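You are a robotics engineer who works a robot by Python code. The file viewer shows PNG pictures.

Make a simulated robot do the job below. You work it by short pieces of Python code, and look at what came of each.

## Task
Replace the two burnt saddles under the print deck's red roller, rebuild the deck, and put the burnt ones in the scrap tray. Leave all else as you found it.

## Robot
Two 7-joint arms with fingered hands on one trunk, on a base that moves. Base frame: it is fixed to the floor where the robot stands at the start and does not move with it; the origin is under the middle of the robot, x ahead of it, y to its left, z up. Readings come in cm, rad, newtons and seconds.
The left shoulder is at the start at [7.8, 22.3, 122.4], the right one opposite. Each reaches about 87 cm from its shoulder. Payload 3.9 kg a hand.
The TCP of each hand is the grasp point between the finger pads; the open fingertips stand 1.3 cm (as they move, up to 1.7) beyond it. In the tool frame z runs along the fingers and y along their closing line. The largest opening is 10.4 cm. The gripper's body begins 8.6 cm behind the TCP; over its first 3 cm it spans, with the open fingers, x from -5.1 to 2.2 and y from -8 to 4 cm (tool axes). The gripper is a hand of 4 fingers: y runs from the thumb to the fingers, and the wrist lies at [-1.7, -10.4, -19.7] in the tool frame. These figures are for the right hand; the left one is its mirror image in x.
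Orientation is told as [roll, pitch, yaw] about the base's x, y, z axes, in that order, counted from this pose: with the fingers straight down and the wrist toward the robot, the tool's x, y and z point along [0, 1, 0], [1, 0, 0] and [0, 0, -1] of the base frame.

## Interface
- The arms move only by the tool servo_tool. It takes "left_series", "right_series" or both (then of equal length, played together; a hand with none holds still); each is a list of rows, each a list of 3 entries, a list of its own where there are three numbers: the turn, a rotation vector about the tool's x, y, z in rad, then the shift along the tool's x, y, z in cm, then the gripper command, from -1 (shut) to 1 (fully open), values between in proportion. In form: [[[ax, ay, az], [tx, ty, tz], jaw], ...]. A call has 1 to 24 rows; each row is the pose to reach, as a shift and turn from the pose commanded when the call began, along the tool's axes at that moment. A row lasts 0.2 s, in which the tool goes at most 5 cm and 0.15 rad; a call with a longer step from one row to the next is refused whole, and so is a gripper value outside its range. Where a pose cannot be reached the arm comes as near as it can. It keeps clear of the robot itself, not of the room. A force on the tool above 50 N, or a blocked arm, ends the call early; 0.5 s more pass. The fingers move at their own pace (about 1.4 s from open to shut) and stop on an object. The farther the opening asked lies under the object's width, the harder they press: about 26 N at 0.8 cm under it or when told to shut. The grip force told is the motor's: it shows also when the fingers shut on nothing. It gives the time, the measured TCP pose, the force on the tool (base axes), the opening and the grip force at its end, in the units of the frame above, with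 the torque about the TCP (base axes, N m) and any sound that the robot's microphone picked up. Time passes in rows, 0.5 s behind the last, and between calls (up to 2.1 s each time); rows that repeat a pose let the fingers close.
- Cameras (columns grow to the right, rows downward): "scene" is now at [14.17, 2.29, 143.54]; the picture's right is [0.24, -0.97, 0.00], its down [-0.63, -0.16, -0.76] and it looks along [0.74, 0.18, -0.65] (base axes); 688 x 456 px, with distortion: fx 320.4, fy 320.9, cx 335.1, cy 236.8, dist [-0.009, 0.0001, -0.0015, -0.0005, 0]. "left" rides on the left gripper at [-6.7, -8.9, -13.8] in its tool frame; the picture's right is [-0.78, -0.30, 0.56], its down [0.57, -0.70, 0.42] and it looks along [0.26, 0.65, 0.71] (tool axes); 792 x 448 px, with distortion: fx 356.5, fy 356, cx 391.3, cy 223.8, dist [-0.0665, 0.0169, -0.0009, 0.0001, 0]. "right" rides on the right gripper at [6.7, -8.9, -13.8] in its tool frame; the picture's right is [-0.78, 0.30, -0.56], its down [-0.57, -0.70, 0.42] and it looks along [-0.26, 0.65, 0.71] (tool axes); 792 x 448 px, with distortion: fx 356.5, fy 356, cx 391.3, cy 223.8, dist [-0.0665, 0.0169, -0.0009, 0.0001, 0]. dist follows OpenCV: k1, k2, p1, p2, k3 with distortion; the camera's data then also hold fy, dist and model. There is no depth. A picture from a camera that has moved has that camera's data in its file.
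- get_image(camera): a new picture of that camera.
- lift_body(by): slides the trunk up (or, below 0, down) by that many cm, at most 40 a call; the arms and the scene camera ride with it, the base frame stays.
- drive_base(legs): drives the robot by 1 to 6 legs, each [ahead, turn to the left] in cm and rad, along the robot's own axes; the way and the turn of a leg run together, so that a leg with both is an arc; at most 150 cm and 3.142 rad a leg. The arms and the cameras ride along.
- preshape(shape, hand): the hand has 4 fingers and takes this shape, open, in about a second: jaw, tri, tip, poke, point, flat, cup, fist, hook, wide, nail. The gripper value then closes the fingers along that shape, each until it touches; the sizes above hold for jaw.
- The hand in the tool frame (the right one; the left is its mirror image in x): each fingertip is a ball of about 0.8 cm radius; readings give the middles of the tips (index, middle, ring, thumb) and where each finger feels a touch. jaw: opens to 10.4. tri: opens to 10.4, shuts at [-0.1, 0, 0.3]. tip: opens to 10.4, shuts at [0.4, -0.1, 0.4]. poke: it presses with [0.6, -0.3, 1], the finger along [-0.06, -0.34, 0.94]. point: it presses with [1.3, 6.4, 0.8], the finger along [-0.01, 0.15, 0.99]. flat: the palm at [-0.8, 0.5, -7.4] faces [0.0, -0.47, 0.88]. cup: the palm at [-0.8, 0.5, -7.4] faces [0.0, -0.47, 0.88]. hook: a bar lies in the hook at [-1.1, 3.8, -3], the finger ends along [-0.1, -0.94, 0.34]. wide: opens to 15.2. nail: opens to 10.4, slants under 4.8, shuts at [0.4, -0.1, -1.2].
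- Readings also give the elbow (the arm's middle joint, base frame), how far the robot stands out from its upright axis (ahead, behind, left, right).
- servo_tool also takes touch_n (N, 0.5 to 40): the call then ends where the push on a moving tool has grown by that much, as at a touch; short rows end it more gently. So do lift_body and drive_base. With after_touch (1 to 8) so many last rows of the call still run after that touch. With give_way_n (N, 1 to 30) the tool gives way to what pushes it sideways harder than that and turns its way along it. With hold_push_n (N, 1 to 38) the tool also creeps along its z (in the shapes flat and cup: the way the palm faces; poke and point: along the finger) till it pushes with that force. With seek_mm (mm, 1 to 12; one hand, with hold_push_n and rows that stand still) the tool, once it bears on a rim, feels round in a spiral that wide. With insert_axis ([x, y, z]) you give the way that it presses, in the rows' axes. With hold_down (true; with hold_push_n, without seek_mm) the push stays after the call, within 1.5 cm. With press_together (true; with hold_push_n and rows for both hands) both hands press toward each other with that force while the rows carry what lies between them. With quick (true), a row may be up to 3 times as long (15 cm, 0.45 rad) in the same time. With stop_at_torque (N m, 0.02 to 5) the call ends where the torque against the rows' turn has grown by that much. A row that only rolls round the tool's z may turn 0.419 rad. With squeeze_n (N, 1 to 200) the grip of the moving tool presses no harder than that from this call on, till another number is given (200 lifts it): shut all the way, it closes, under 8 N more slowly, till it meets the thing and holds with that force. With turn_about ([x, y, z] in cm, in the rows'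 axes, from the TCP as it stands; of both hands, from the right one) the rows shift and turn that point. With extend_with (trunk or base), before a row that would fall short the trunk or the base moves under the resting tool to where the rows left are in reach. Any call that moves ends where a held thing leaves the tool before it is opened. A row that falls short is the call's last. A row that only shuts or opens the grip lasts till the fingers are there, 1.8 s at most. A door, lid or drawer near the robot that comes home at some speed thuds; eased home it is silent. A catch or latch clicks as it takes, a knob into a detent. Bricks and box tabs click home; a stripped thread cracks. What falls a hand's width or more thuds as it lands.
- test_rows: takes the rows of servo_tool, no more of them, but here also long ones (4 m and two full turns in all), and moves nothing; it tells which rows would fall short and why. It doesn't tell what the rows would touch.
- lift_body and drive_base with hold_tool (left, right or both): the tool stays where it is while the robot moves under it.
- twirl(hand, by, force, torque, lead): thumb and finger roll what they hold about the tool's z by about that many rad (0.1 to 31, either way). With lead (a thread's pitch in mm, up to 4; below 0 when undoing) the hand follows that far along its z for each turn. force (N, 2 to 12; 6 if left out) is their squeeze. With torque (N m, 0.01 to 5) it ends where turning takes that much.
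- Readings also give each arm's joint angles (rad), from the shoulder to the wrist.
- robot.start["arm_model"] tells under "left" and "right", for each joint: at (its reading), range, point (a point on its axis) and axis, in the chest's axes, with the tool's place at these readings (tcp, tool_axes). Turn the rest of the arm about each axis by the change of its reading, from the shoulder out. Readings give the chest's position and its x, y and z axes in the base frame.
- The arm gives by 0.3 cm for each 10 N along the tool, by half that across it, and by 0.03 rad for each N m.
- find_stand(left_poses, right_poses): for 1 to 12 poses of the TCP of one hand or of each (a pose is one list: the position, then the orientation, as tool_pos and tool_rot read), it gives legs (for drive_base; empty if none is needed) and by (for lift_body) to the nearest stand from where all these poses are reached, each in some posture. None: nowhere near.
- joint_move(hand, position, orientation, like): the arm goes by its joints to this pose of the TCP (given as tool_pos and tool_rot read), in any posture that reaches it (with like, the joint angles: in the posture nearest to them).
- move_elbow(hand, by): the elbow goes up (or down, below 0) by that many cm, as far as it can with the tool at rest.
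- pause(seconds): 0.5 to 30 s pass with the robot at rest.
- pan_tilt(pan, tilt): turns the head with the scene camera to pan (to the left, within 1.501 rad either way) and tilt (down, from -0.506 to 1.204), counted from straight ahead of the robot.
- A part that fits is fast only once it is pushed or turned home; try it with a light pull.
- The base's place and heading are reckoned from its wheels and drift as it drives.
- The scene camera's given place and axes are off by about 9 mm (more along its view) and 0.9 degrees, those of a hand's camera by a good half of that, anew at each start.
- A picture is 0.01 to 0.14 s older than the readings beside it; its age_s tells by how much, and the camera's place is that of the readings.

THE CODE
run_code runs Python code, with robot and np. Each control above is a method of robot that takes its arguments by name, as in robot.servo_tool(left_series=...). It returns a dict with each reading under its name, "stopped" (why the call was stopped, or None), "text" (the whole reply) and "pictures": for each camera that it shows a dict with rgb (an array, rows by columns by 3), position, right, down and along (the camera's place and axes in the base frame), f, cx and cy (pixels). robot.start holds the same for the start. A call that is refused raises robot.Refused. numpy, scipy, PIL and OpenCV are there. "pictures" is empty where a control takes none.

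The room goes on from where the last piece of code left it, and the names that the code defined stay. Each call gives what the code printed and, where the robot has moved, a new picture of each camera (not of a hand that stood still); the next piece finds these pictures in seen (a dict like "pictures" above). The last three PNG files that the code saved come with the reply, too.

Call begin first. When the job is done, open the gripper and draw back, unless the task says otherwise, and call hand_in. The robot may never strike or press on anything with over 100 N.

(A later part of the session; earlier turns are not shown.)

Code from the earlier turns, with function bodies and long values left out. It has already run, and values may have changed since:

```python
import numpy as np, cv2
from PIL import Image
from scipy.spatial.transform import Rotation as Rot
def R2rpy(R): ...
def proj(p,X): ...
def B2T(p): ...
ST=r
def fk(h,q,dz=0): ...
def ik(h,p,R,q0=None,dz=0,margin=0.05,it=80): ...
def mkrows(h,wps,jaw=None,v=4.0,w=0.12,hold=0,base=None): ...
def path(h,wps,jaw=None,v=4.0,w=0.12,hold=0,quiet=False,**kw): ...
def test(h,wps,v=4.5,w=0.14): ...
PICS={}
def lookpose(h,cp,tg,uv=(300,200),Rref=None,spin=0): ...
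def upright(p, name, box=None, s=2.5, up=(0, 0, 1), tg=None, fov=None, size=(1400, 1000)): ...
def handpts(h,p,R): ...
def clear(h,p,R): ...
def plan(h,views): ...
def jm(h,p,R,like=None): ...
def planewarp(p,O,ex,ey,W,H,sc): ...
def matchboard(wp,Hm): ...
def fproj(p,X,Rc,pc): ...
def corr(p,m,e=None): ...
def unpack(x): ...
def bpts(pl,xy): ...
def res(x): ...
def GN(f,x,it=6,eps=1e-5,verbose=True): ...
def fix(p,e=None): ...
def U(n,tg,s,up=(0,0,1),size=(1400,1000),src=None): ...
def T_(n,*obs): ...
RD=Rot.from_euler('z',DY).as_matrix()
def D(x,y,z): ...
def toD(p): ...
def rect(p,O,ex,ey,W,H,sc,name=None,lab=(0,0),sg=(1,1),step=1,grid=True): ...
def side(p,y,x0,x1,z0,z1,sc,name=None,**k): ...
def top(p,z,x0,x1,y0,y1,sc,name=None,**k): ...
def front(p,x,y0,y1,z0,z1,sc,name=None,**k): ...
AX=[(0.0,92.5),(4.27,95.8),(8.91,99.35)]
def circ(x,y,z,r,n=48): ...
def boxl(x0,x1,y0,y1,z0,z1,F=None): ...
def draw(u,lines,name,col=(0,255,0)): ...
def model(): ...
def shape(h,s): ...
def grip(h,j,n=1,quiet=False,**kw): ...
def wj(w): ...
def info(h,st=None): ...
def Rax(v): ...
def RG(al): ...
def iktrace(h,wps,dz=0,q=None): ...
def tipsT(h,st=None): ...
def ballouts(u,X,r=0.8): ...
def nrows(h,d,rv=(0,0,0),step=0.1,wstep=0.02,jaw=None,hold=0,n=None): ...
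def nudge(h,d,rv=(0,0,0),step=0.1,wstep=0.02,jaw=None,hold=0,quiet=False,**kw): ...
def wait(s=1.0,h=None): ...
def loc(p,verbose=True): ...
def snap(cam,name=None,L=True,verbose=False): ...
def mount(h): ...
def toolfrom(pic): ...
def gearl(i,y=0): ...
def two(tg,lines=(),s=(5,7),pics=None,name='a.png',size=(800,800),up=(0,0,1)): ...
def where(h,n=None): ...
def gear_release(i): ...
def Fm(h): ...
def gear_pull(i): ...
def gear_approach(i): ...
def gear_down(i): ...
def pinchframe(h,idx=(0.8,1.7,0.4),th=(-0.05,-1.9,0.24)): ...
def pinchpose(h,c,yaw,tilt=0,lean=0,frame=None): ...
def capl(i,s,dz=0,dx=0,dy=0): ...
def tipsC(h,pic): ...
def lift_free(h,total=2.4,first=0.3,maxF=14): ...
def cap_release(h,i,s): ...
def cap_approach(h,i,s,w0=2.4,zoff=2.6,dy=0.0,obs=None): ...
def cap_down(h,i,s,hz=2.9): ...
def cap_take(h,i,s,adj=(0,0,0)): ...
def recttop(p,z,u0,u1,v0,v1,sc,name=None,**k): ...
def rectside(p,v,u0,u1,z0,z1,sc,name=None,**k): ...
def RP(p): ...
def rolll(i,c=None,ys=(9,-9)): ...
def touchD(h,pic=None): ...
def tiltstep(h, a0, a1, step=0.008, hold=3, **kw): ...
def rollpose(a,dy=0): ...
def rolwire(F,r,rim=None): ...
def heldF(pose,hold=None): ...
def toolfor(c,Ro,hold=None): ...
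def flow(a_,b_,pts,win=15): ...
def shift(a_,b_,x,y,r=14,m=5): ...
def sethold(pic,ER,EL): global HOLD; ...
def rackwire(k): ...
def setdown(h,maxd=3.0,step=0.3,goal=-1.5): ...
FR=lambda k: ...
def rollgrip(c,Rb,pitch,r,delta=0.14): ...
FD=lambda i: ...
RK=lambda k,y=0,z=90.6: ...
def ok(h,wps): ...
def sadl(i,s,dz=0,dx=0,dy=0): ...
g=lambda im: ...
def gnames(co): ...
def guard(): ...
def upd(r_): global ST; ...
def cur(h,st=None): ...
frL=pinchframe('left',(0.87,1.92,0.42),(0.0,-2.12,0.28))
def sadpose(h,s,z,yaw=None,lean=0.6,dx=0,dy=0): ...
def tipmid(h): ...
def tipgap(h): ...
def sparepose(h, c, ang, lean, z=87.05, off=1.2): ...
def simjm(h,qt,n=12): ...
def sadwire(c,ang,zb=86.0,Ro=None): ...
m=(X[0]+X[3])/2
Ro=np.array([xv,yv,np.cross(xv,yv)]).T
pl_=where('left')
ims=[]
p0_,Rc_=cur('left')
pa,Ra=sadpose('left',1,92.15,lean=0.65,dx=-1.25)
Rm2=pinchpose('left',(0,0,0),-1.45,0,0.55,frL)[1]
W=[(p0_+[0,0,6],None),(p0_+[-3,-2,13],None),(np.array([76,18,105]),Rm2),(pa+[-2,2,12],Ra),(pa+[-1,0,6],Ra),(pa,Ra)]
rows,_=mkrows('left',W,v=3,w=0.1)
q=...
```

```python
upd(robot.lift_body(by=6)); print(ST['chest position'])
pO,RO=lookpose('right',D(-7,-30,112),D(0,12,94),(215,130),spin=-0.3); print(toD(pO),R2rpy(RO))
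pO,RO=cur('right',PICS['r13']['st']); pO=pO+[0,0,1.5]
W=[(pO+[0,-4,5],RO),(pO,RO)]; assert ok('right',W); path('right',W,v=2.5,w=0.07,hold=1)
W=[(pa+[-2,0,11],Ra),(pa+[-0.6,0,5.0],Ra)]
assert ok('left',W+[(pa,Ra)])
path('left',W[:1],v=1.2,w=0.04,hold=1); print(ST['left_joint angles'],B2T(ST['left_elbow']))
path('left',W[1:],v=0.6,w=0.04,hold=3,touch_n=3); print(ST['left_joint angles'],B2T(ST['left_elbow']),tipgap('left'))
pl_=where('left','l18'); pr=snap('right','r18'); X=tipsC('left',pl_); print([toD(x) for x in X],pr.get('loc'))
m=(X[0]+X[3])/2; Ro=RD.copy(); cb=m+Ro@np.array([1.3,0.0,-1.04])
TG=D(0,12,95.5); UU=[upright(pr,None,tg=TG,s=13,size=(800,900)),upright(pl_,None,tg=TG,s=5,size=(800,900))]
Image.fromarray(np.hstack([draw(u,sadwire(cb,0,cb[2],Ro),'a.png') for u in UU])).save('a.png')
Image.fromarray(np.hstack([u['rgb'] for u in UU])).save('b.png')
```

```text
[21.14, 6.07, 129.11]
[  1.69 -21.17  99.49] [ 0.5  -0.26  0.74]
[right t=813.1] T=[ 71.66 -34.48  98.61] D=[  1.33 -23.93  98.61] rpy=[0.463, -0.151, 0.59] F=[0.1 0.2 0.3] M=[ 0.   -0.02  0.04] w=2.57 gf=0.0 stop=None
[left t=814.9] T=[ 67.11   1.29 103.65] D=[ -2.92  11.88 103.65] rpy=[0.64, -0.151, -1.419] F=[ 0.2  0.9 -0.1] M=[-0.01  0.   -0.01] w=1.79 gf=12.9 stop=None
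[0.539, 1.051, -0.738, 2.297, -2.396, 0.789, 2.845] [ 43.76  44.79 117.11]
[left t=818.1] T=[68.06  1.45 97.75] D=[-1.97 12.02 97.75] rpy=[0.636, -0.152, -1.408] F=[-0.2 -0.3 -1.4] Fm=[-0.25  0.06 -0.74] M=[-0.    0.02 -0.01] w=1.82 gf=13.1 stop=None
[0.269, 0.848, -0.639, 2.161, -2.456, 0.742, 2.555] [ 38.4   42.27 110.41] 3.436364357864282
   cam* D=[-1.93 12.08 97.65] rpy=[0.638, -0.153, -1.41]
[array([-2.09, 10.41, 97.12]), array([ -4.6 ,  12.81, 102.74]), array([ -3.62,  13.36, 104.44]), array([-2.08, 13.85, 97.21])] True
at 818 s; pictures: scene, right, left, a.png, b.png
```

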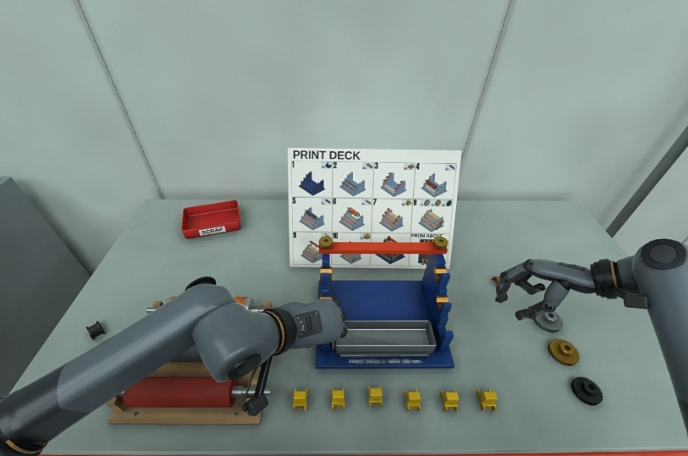

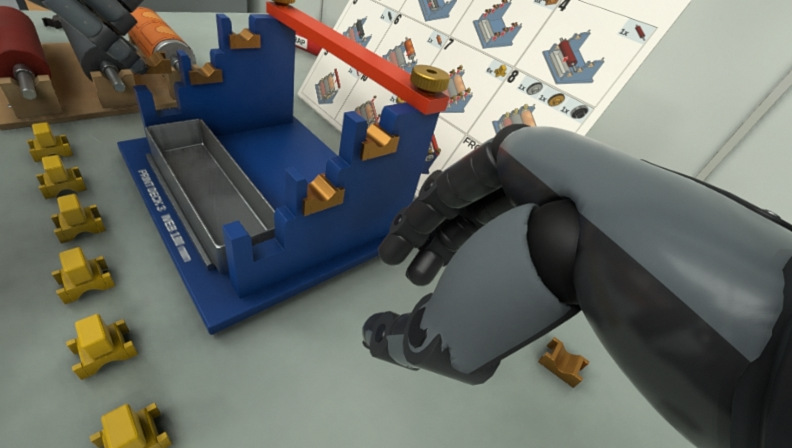

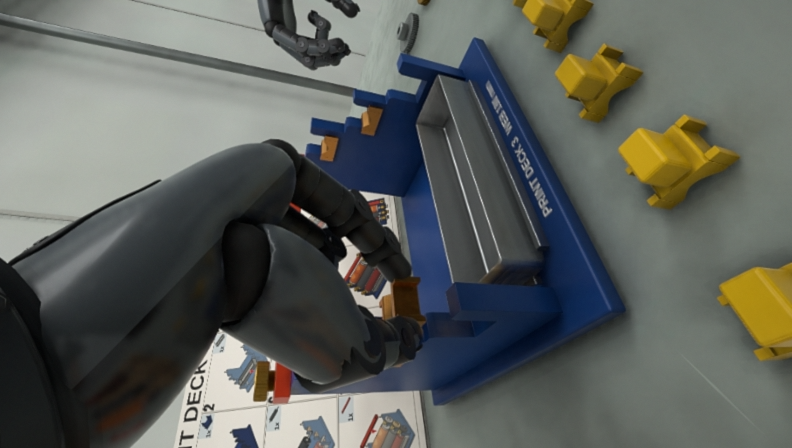

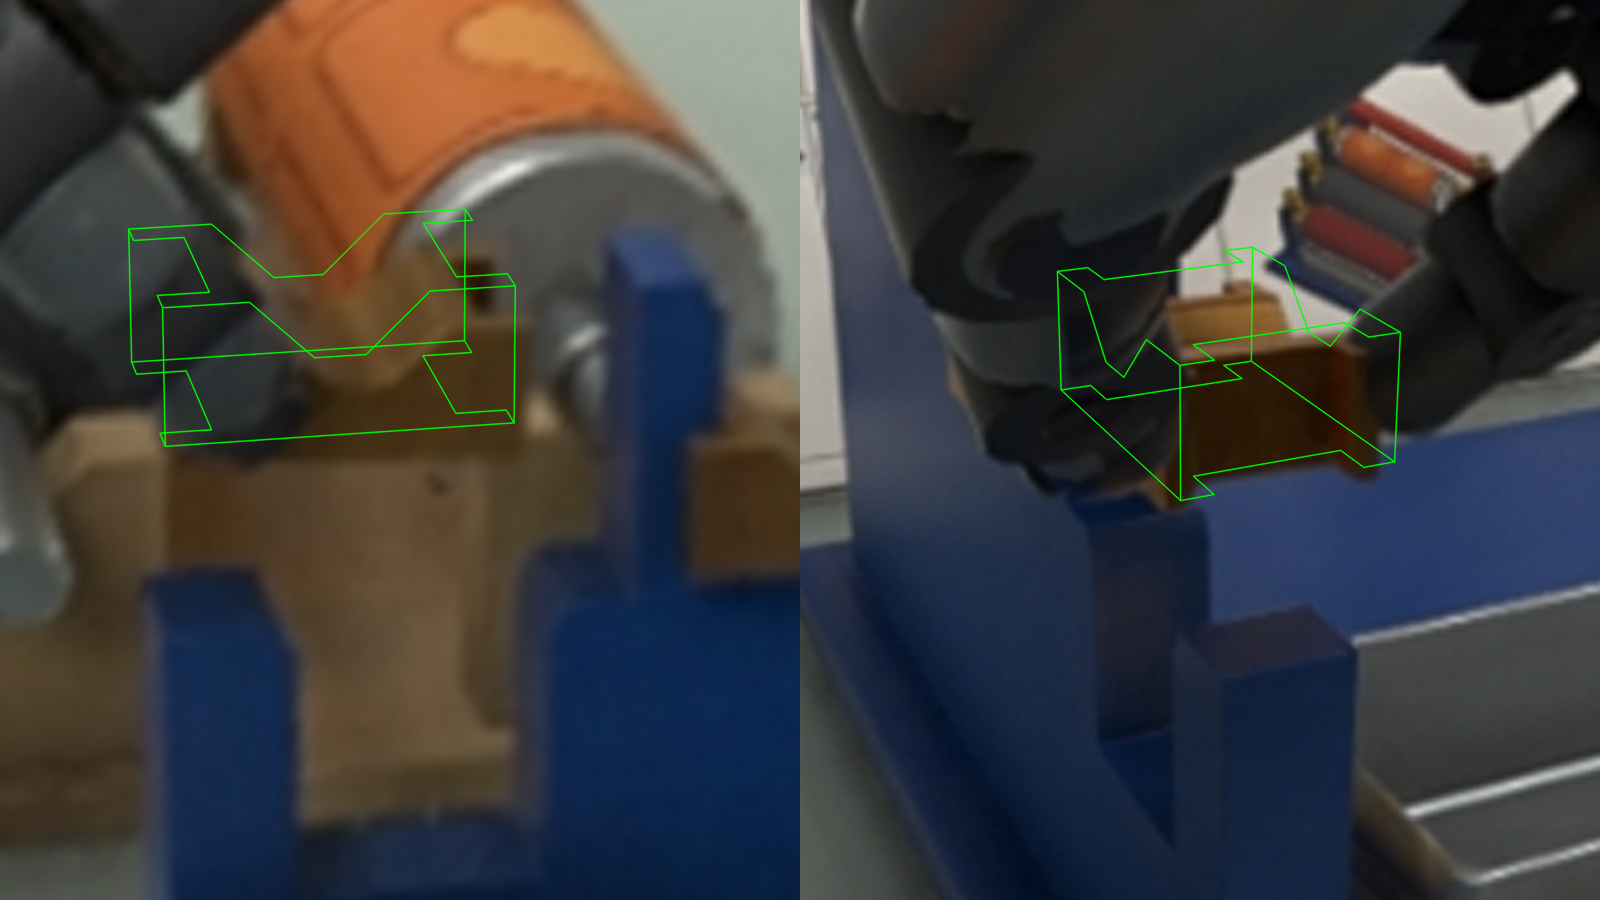

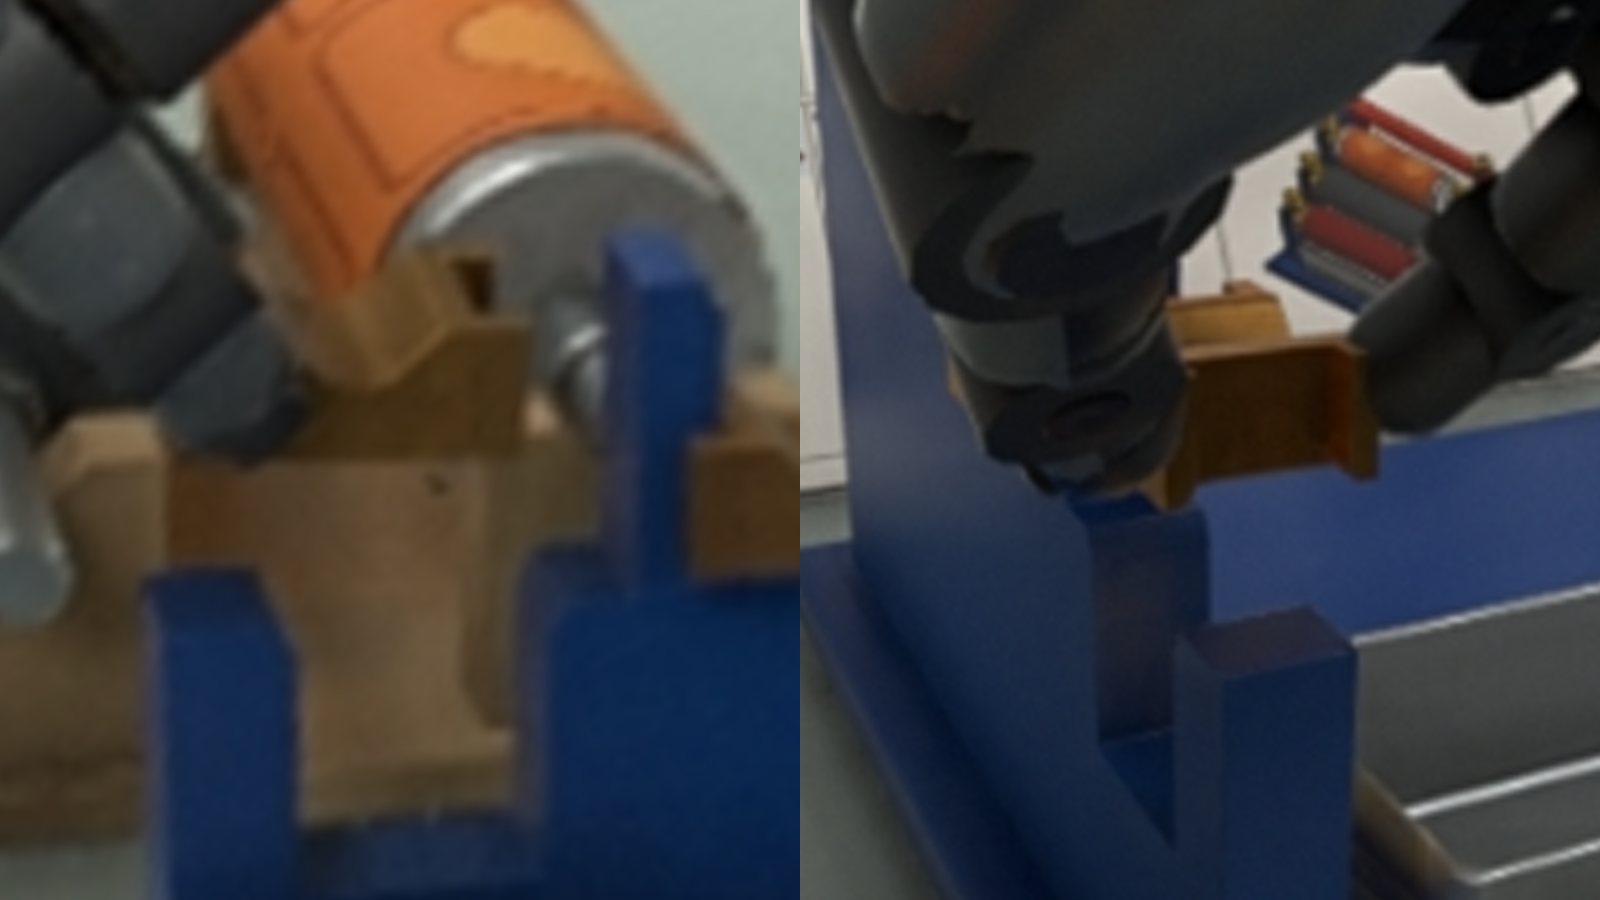

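```python
from scipy.optimize import least_squares
def fitpose(obs,c0,Ro0,prior=(0.3,0.15)):
    def f_(x):
        R_=Rax(x[3:])@Ro0; r_=[]
        for u,Xo,uv in obs:
            P_=c0+x[:3]+R_@np.array(Xo,float); dist=np.linalg.norm(P_-u['position'])
            r_+=list((proj(u,P_)[0]-uv)/u['f']*dist/0.04)
        return np.r_[r_,x[:3]/prior[0],x[3:]/prior[1]]
    s_=least_squares(f_,np.zeros(6)); x=s_.x; print('res',np.round(s_.fun[:-6]*0.04,2).tolist())
    return c0+x[:3],Rax(x[3:])@Ro0
obs=[(UU[0],(1.7,-1.2,0),(526,457)),(UU[0],(1.7,-1.2,1.4),(530,322)),(UU[0],(1.7,1.2,1.4),(490,243)),(UU[0],(0.87,-1.2,1.4),(450,325)),
     (UU[1],(-1.7,-1.2,0),(578,477)),(UU[1],(-1.7,1.2,0),(368,510)),(UU[1],(1.7,-1.2,1.4),(450,280)),(UU[1],(-1.2,-.84,1.4),(527,347)),(UU[1],(-1.2,-.84,0),(532,462))]
cb,Ro=fitpose(obs,cb,RD.copy()); print(toD(cb),Rot.from_matrix(RD.T@Ro).as_rotvec().round(3).tolist())
def wallwire(s,i=0):
    x,z=AX[i]; zt=z+1.6
    prof=[(-2.68,z-4),(-2.68,zt),(-1.5,zt),(-1.25,zt-0.5),(-1.25,z-1.4),(1.25,z-1.4),(1.25,zt-0.5),(1.5,zt),(2.13,zt)]
    return [np.array([D(x+a_,s*y,b_) for a_,b_ in prof]) for y in(11.2,12.8)]
Image.fromarray(np.hstack([draw(u,sadwire(cb,0,cb[2],Ro)+wallwire(1),'a.png') for u in UU])).save('a.png')
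```

```text
res [-0.02, 0.03, 0.03, 0.02, -0.01, 0.0, -0.02, -0.0, 0.03, 0.01, -0.03, 0.02, -0.02, -0.06, 0.04, -0.08, -0.04, 0.06]
[-0.64 12.16 95.84] [0.012, 0.051, -0.029]
at 818 s; pictures: a.png
```

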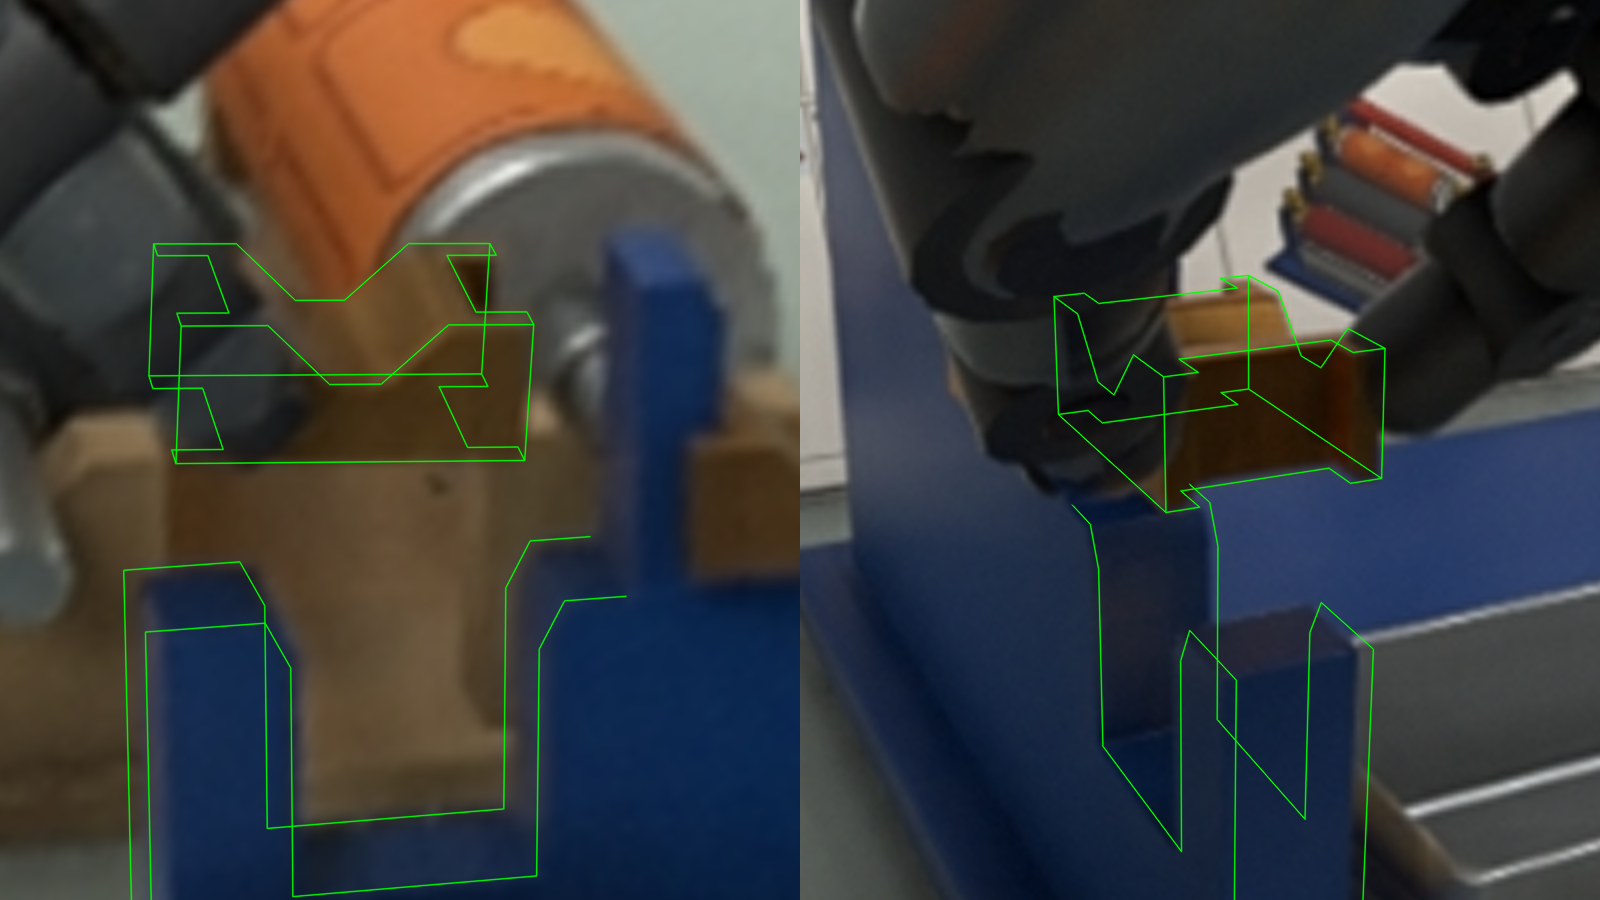

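```python
OBJ={}
def setobj(h,pic,c,Ro):
    p,R=toolfrom(pic); OBJ[h]=(R.T@(c-p),R.T@Ro)
def objnow(h,pic=None):
    p,R=toolfrom(pic) if pic is not None else cur(h); return p+R@OBJ[h][0],R@OBJ[h][1]
def objto(h,c,Ro,pic=None,wpic=1.0,**kw):
    pr_,Rr=cur(h)
    if pic is not None:
        pc,Rc=toolfrom(pic); pr_=wpic*pc+(1-wpic)*pr_; Rr=Rc
    Rg=Ro@OBJ[h][1].T; pg=np.array(c,float)-Rg@OBJ[h][0]
    return nudge(h,RD.T@(pg-pr_),rv=RD.T@Rot.from_matrix(Rg@Rr.T).as_rotvec(),**kw)
setobj('left',pl_,cb,Ro)
upd(robot.move_elbow(hand='left',by=4)); print(ST['left_joint angles'],B2T(ST['left_elbow']))
pl_=where('left')
objto('left',D(0.09,12.1,94.7),RD,pl_,step=0.15,wstep=0.01,hold=3,touch_n=3); print(ST['left_joint angles'],B2T(ST['left_elbow']))
def look2(h,TG,lines,s=(13,5),name='a.png'):
    global pl_,pr,UU
    pl_=snap('left'); pr=snap('right'); own=pl_ if h=='left' else pr; oth=pr if h=='left' else pl_
    UU=[upright(oth,None,tg=TG,s=s[0],size=(800,900)),upright(own,None,tg=TG,s=s[1],size=(800,900))]
    c_,Ro_=objnow(h,own); print('obj',toD(c_),Rot.from_matrix(RD.T@Ro_).as_rotvec().round(3).tolist(),own.get('loc'),oth.get('loc'))
    Image.fromarray(np.hstack([draw(u,lines(c_,Ro_),name) for u in UU])).save(name)
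    Image.fromarray(np.hstack([u['rgb'] for u in UU])).save('b.png')
    return own
look2('left',D(0,12,94.5),lambda c_,Ro_:sadwire(c_,0,c_[2],Ro_)+wallwire(1));
```

```text
[0.436, 0.979, -0.794, 2.175, -2.501, 0.668, 2.779] [ 41.96  44.14 114.45]
   cam* D=[-1.86 12.1  97.59] rpy=[0.638, -0.159, -1.408]
[left t=821.4] T=[68.66  1.39 96.43] D=[-1.37 11.96 96.43] rpy=[0.681, -0.166, -1.393] F=[-0.3  0.4 -0.8] Fm=[-0.27  0.18 -1.18] M=[-0.01 -0.03 -0.01] w=1.9 gf=13.3 stop=None
[0.209, 0.798, -0.63, 2.14, -2.548, 0.702, 2.536] [ 37.13  41.29 108.83]
obj [-0.04 12.04 94.65] [0.005, 0.009, -0.007] True True
at 821 s; pictures: scene, left, a.png, b.png
```

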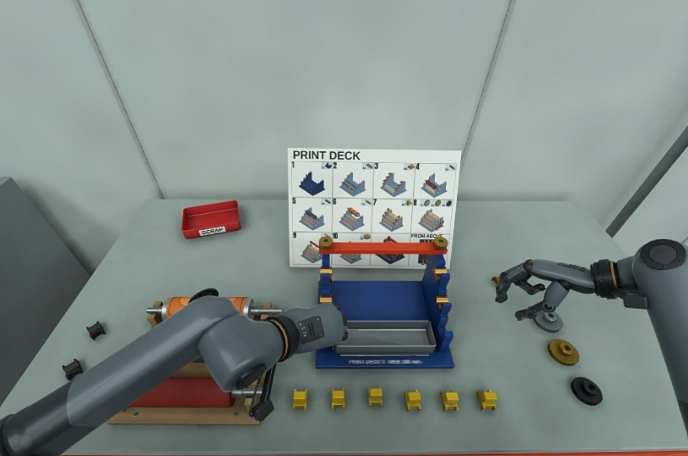

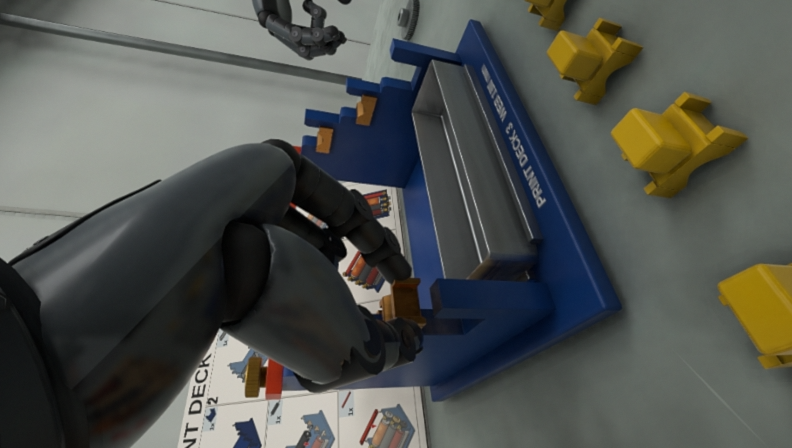

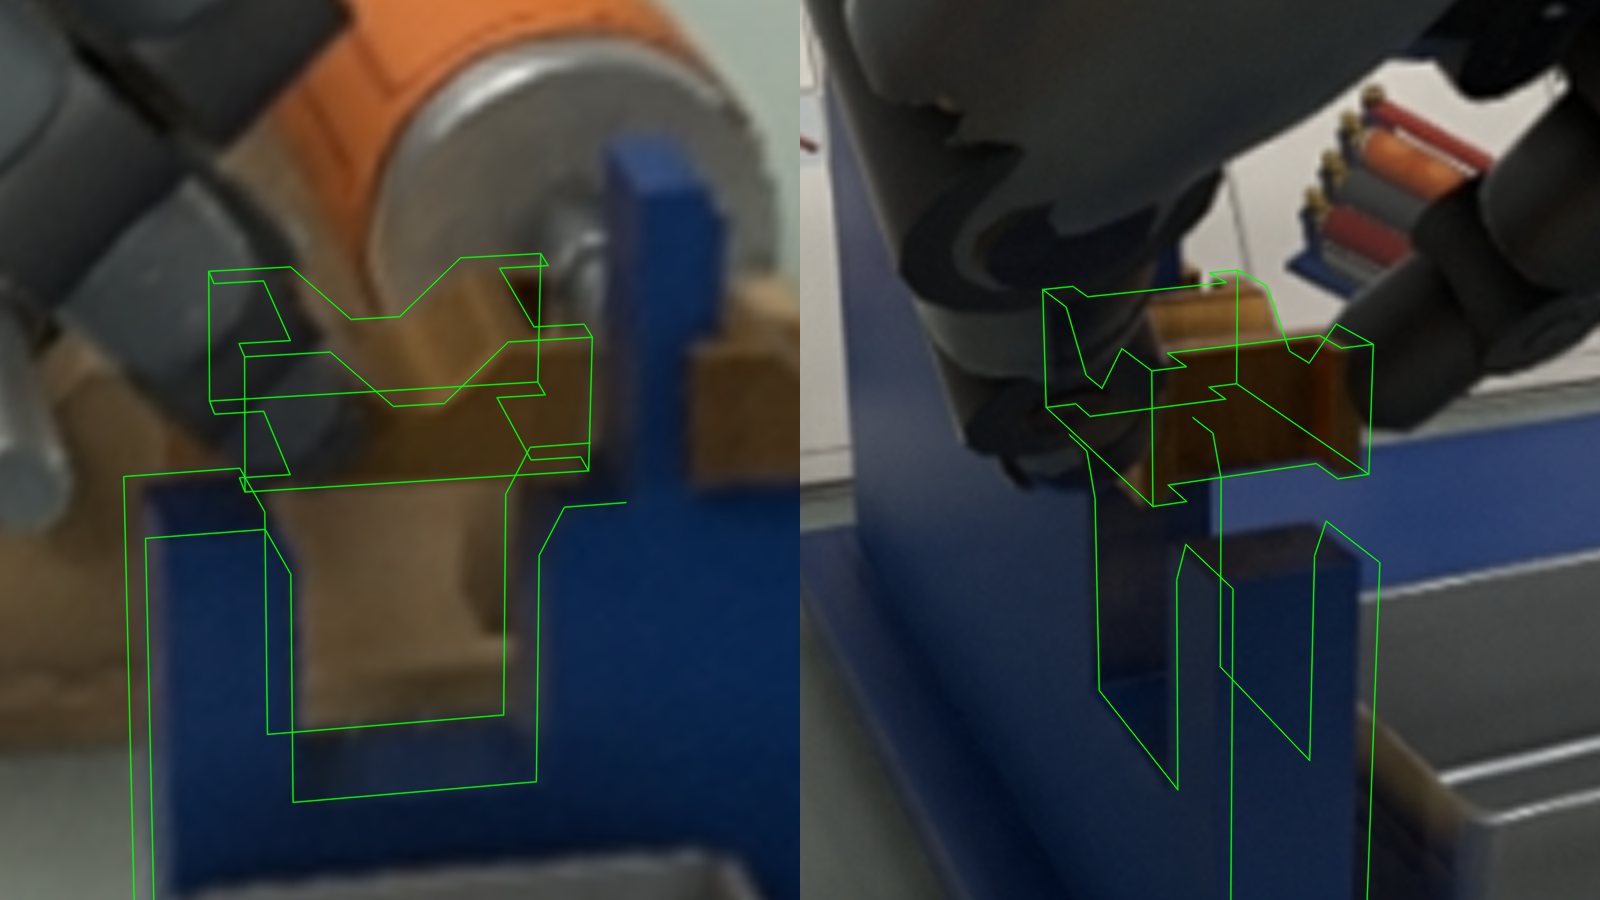

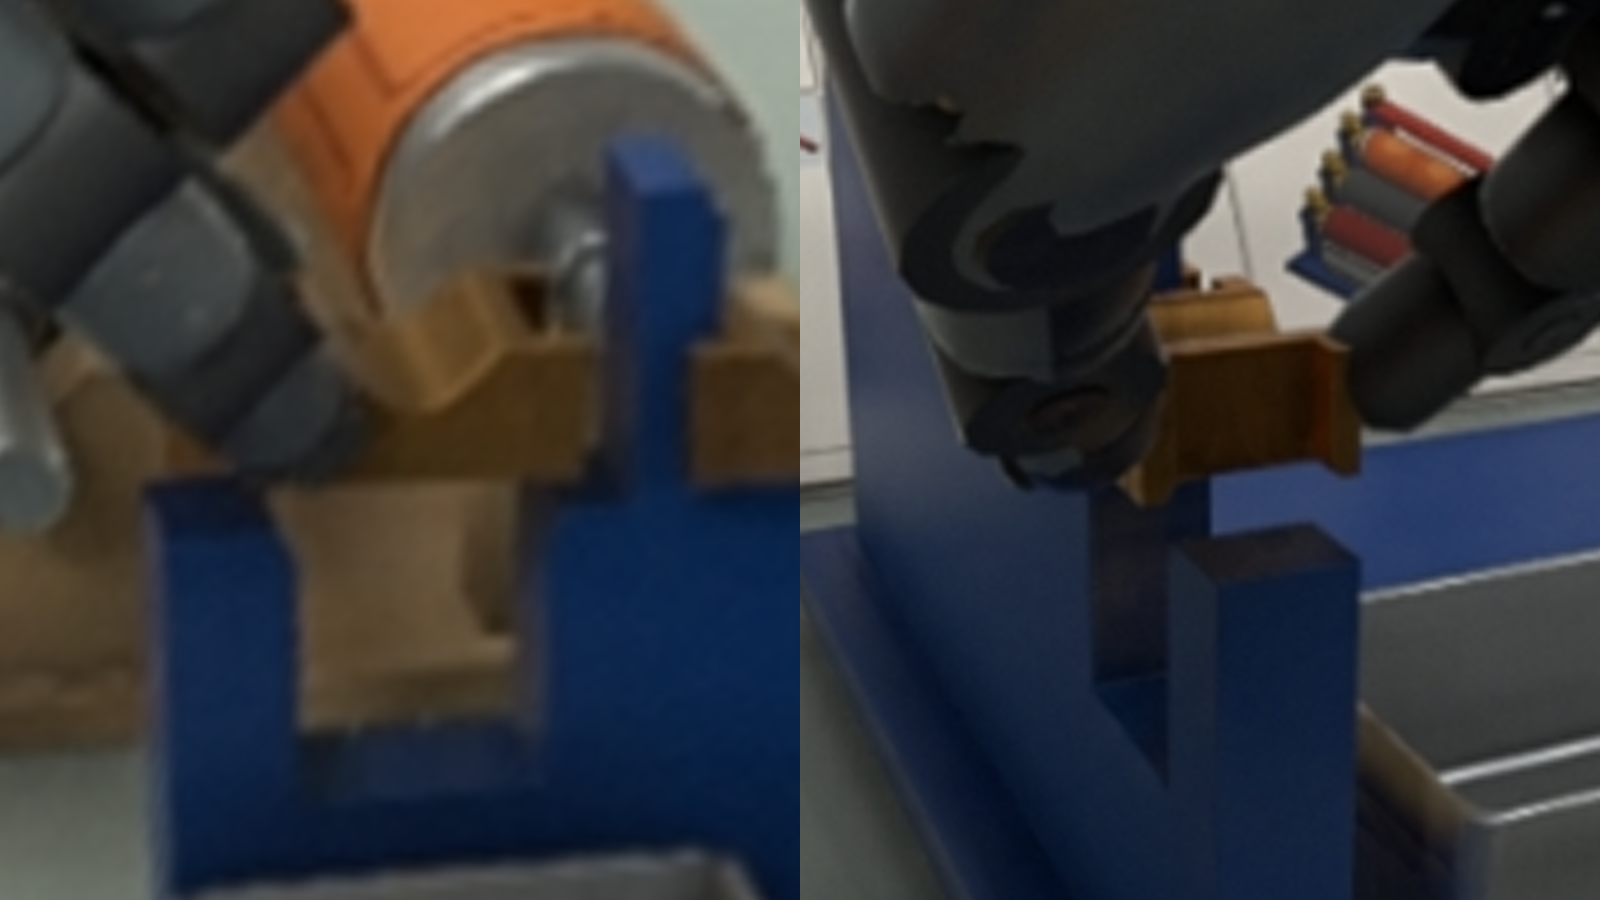

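```python
nudge('left',(0.1,0.02,-0.3),step=0.08,hold=2,touch_n=2.5)
for k in range(5):
    r_=nudge('left',(0,0,-0.6),step=0.08,hold=2,touch_n=3); c_,_=objnow('left'); print('   obj',toD(c_),tipgap('left'))
    if r_['stopped']: break
look2('left',D(0,12,93),lambda c_,Ro_:sadwire(c_,0,c_[2],Ro_));
```

```text
[left t=822.8] T=[68.9   1.5  96.18] D=[-1.13 12.07 96.18] rpy=[0.681, -0.166, -1.393] F=[-1.2  0.  -0.5] Fm=[-0.46  0.04 -1.  ] M=[ 0.02  0.   -0.01] w=1.9 gf=12.9 stop=None
[left t=825.0] T=[68.78  1.44 95.74] D=[-1.25 12.01 95.74] rpy=[0.681, -0.166, -1.393] F=[ 0.  -1.   0.5] Fm=[-0.52 -1.07  0.79] M=[-0.04  0.    0.01] w=1.9 gf=13.2 stop=None
   obj [ 0.11 12.11 93.99] 3.470576321016439
[left t=827.2] T=[68.73  1.43 94.93] D=[-1.3  12.   94.93] rpy=[0.681, -0.166, -1.393] F=[-2.3 -0.4  0.2] Fm=[-2.63 -0.23  0.35] M=[ 0.03  0.   -0.01] w=1.95 gf=12.9 stop=None
   obj [ 0.07 12.1  93.18] 3.5803491449857234
[left t=829.4] T=[68.66  1.45 94.49] D=[-1.36 12.02 94.49] rpy=[0.681, -0.166, -1.393] F=[-2.3 -0.3  1.6] Fm=[-2.22  0.58  1.  ] M=[-0.01 -0.01  0.05] w=1.85 gf=12.5 stop=None
   obj [ 0.   12.12 92.74] 3.3879344739826363
   >> stopped in row 7 (left hand): the force on the tool changed by as much as was asked; the commanded pose now lies on the row's line, as far along as the tool got
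[left t=831.4] T=[68.68  1.53 94.37] D=[-1.35 12.1  94.37] rpy=[0.683, -0.171, -1.393] F=[-2.5  0.6  1.8] M=[0.   0.   0.02] w=1.86 gf=12.5 stop=stopped in row 7 (left hand): the force on the tool changed by as much as was asked; the commanded pose now lies on the row's line, as far along as the tool got
   obj [ 0.02 12.19 92.62] 3.3879344739826363
obj [ 0.02 12.06 92.56] [0.003, 0.006, -0.005] True True
at 831 s; pictures: scene, left, a.png, b.png
```

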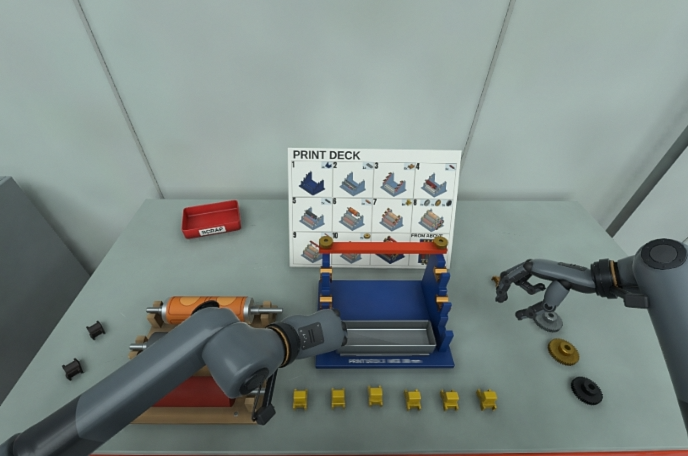

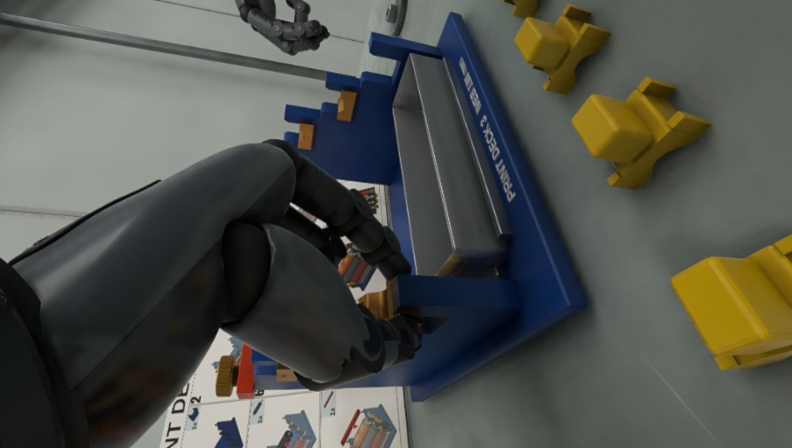

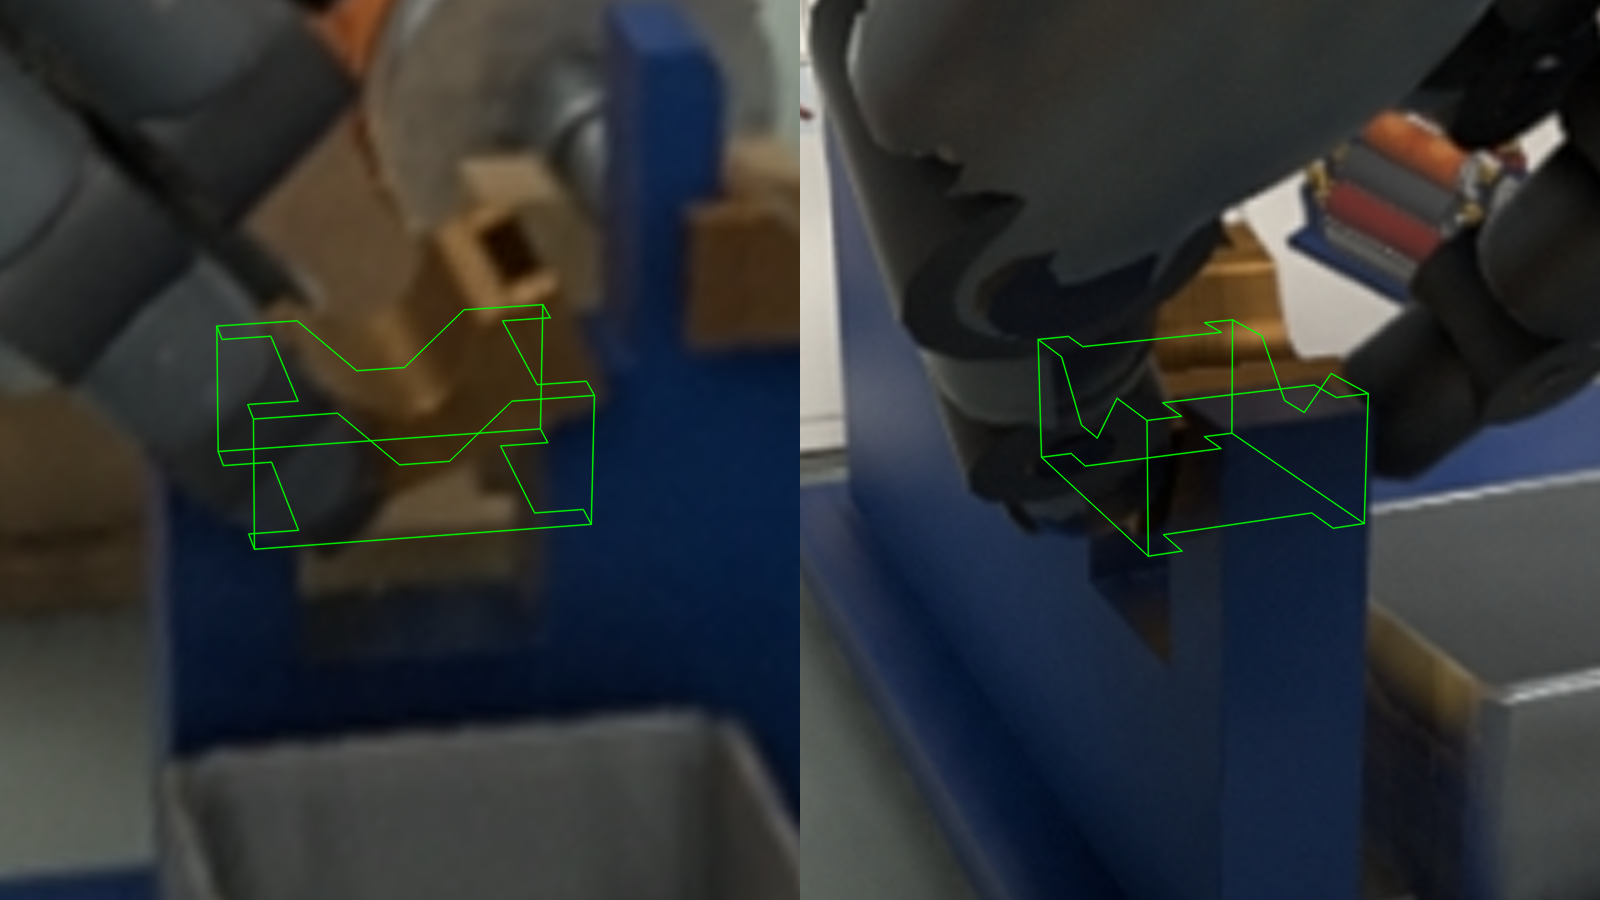

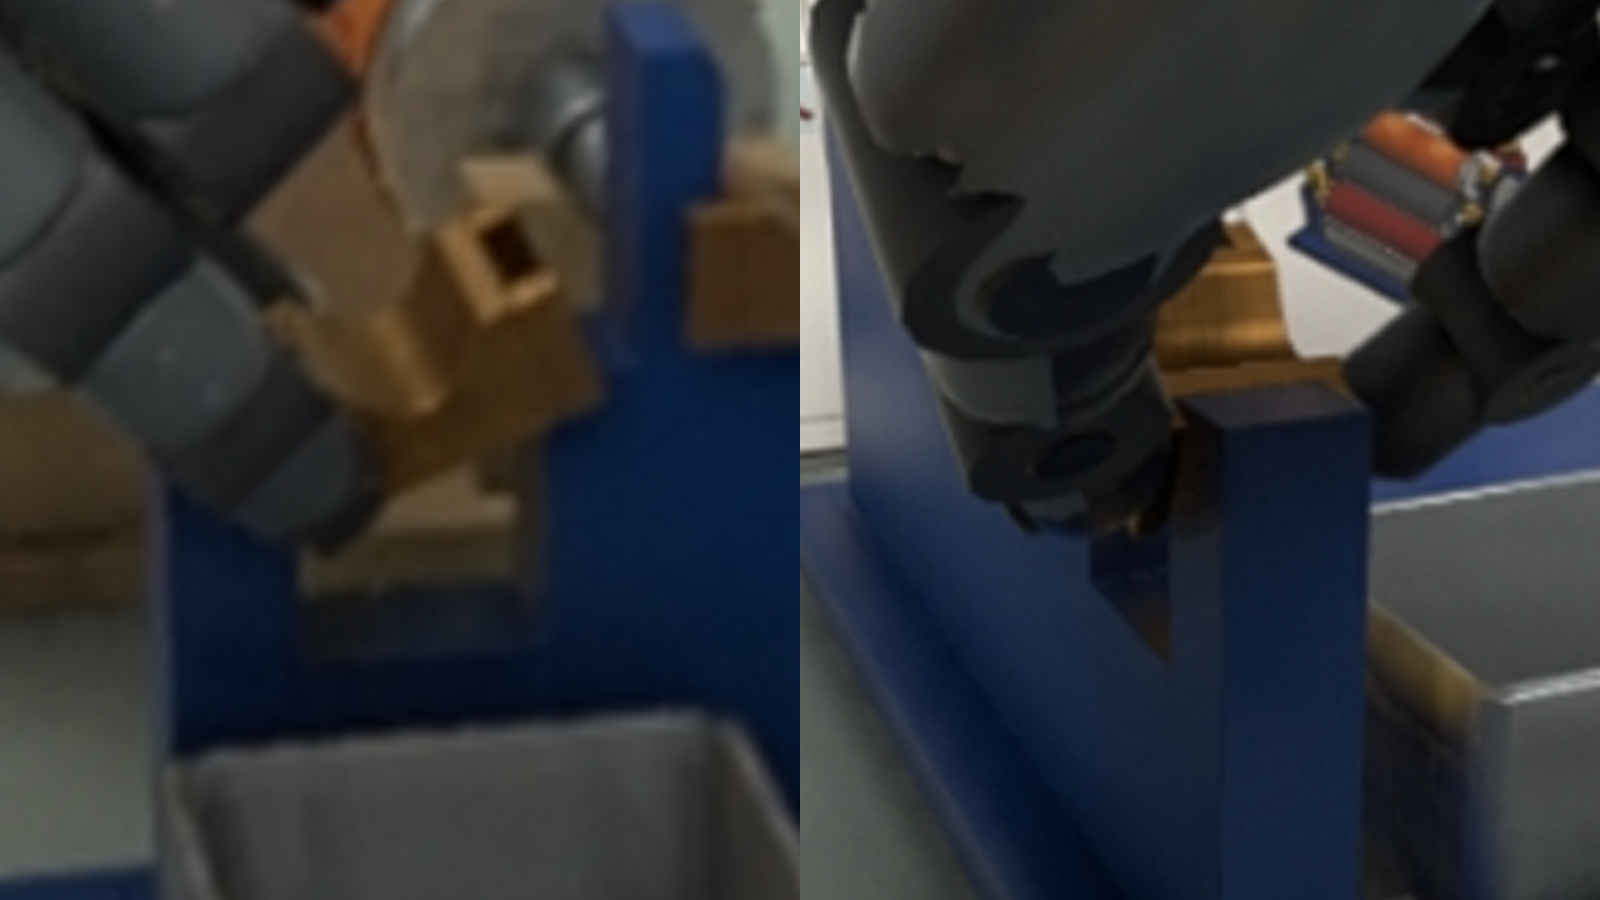

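```python
obs=[(UU[0],(1.7,-1.2,0),(603,403)),(UU[0],(1.7,-1.2,1.4),(556,286)),(UU[0],(1.7,1.2,1.4),(502,203)),(UU[0],(0.87,-1.2,1.4),(478,322)),(UU[0],(0,-1.2,0.8),(428,412)),
     (UU[1],(1.7,-1.2,1.4),(447,225)),(UU[1],(-1.7,1.2,0),(338,540))]
c_,Ro_=objnow('left',pl_); X=tipsC('left',pl_); m=(X[0]+X[3])/2; Rs_=Rax(RD[:,1]*-0.33)
cb,Ro=fitpose(obs,m+Rs_@(c_-m),Rs_@Ro_,prior=(0.1,0.08)); print(toD(cb),Rot.from_matrix(RD.T@Ro).as_rotvec().round(3).tolist(),'pinch in obj',(Ro.T@(m-cb)).round(2),toD(m))
setobj('left',pl_,cb,Ro)
def swivel(h,ang,d=(0,0,0),**kw):
    p,R=cur(h); X_=tipsT(h); m_=(X_[0]+X_[3])/2; Rv=Rax(RD[:,1]*ang)
    return nudge(h,RD.T@(m_+Rv@(p-m_)-p)+np.array(d,float),rv=(0,ang,0),**kw)
nudge('left',(-0.12,0,0.25),step=0.07,hold=3)
swivel('left',0.12,step=0.05,wstep=0.012,hold=3,touch_n=4)
look2('left',D(0,12,93),lambda c_,Ro_:sadwire(c_,0,c_[2],Ro_)); print(ST['left_joint angles'],B2T(ST['left_elbow']))
```

```text
res [0.05, 0.01, 0.01, 0.0, 0.01, -0.04, 0.02, 0.0, -0.06, -0.02, 0.0, 0.01, 0.01, 0.04]
[ 0.28 12.04 93.2 ] [0.007, -0.388, 0.011] pinch in obj [-1.38  0.01  1.24] [-1.47 12.03 93.83]
[left t=832.8] T=[68.61  1.35 94.59] D=[-1.42 11.93 94.59] rpy=[0.683, -0.169, -1.393] F=[-1.1  0.6  1. ] Fm=[-1.03 -0.01 -0.24] M=[-0.06  0.01  0.04] w=1.86 gf=13.3 stop=None
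[left t=835.6] T=[68.63  1.34 94.62] D=[-1.39 11.92 94.62] rpy=[0.565, -0.147, -1.374] F=[-1.1  0.5  0.2] Fm=[-1.04 -0.14  0.61] M=[-0.01 -0.03  0.02] w=1.85 gf=13.5 stop=None
obj [ 0.17 12.02 93.26] [0.01, -0.269, 0.011] True True
[0.204, 0.738, -0.604, 2.058, -2.423, 0.764, 2.445] [ 37.13  40.22 107.86]
at 836 s; pictures: scene, left, a.png, b.png
```

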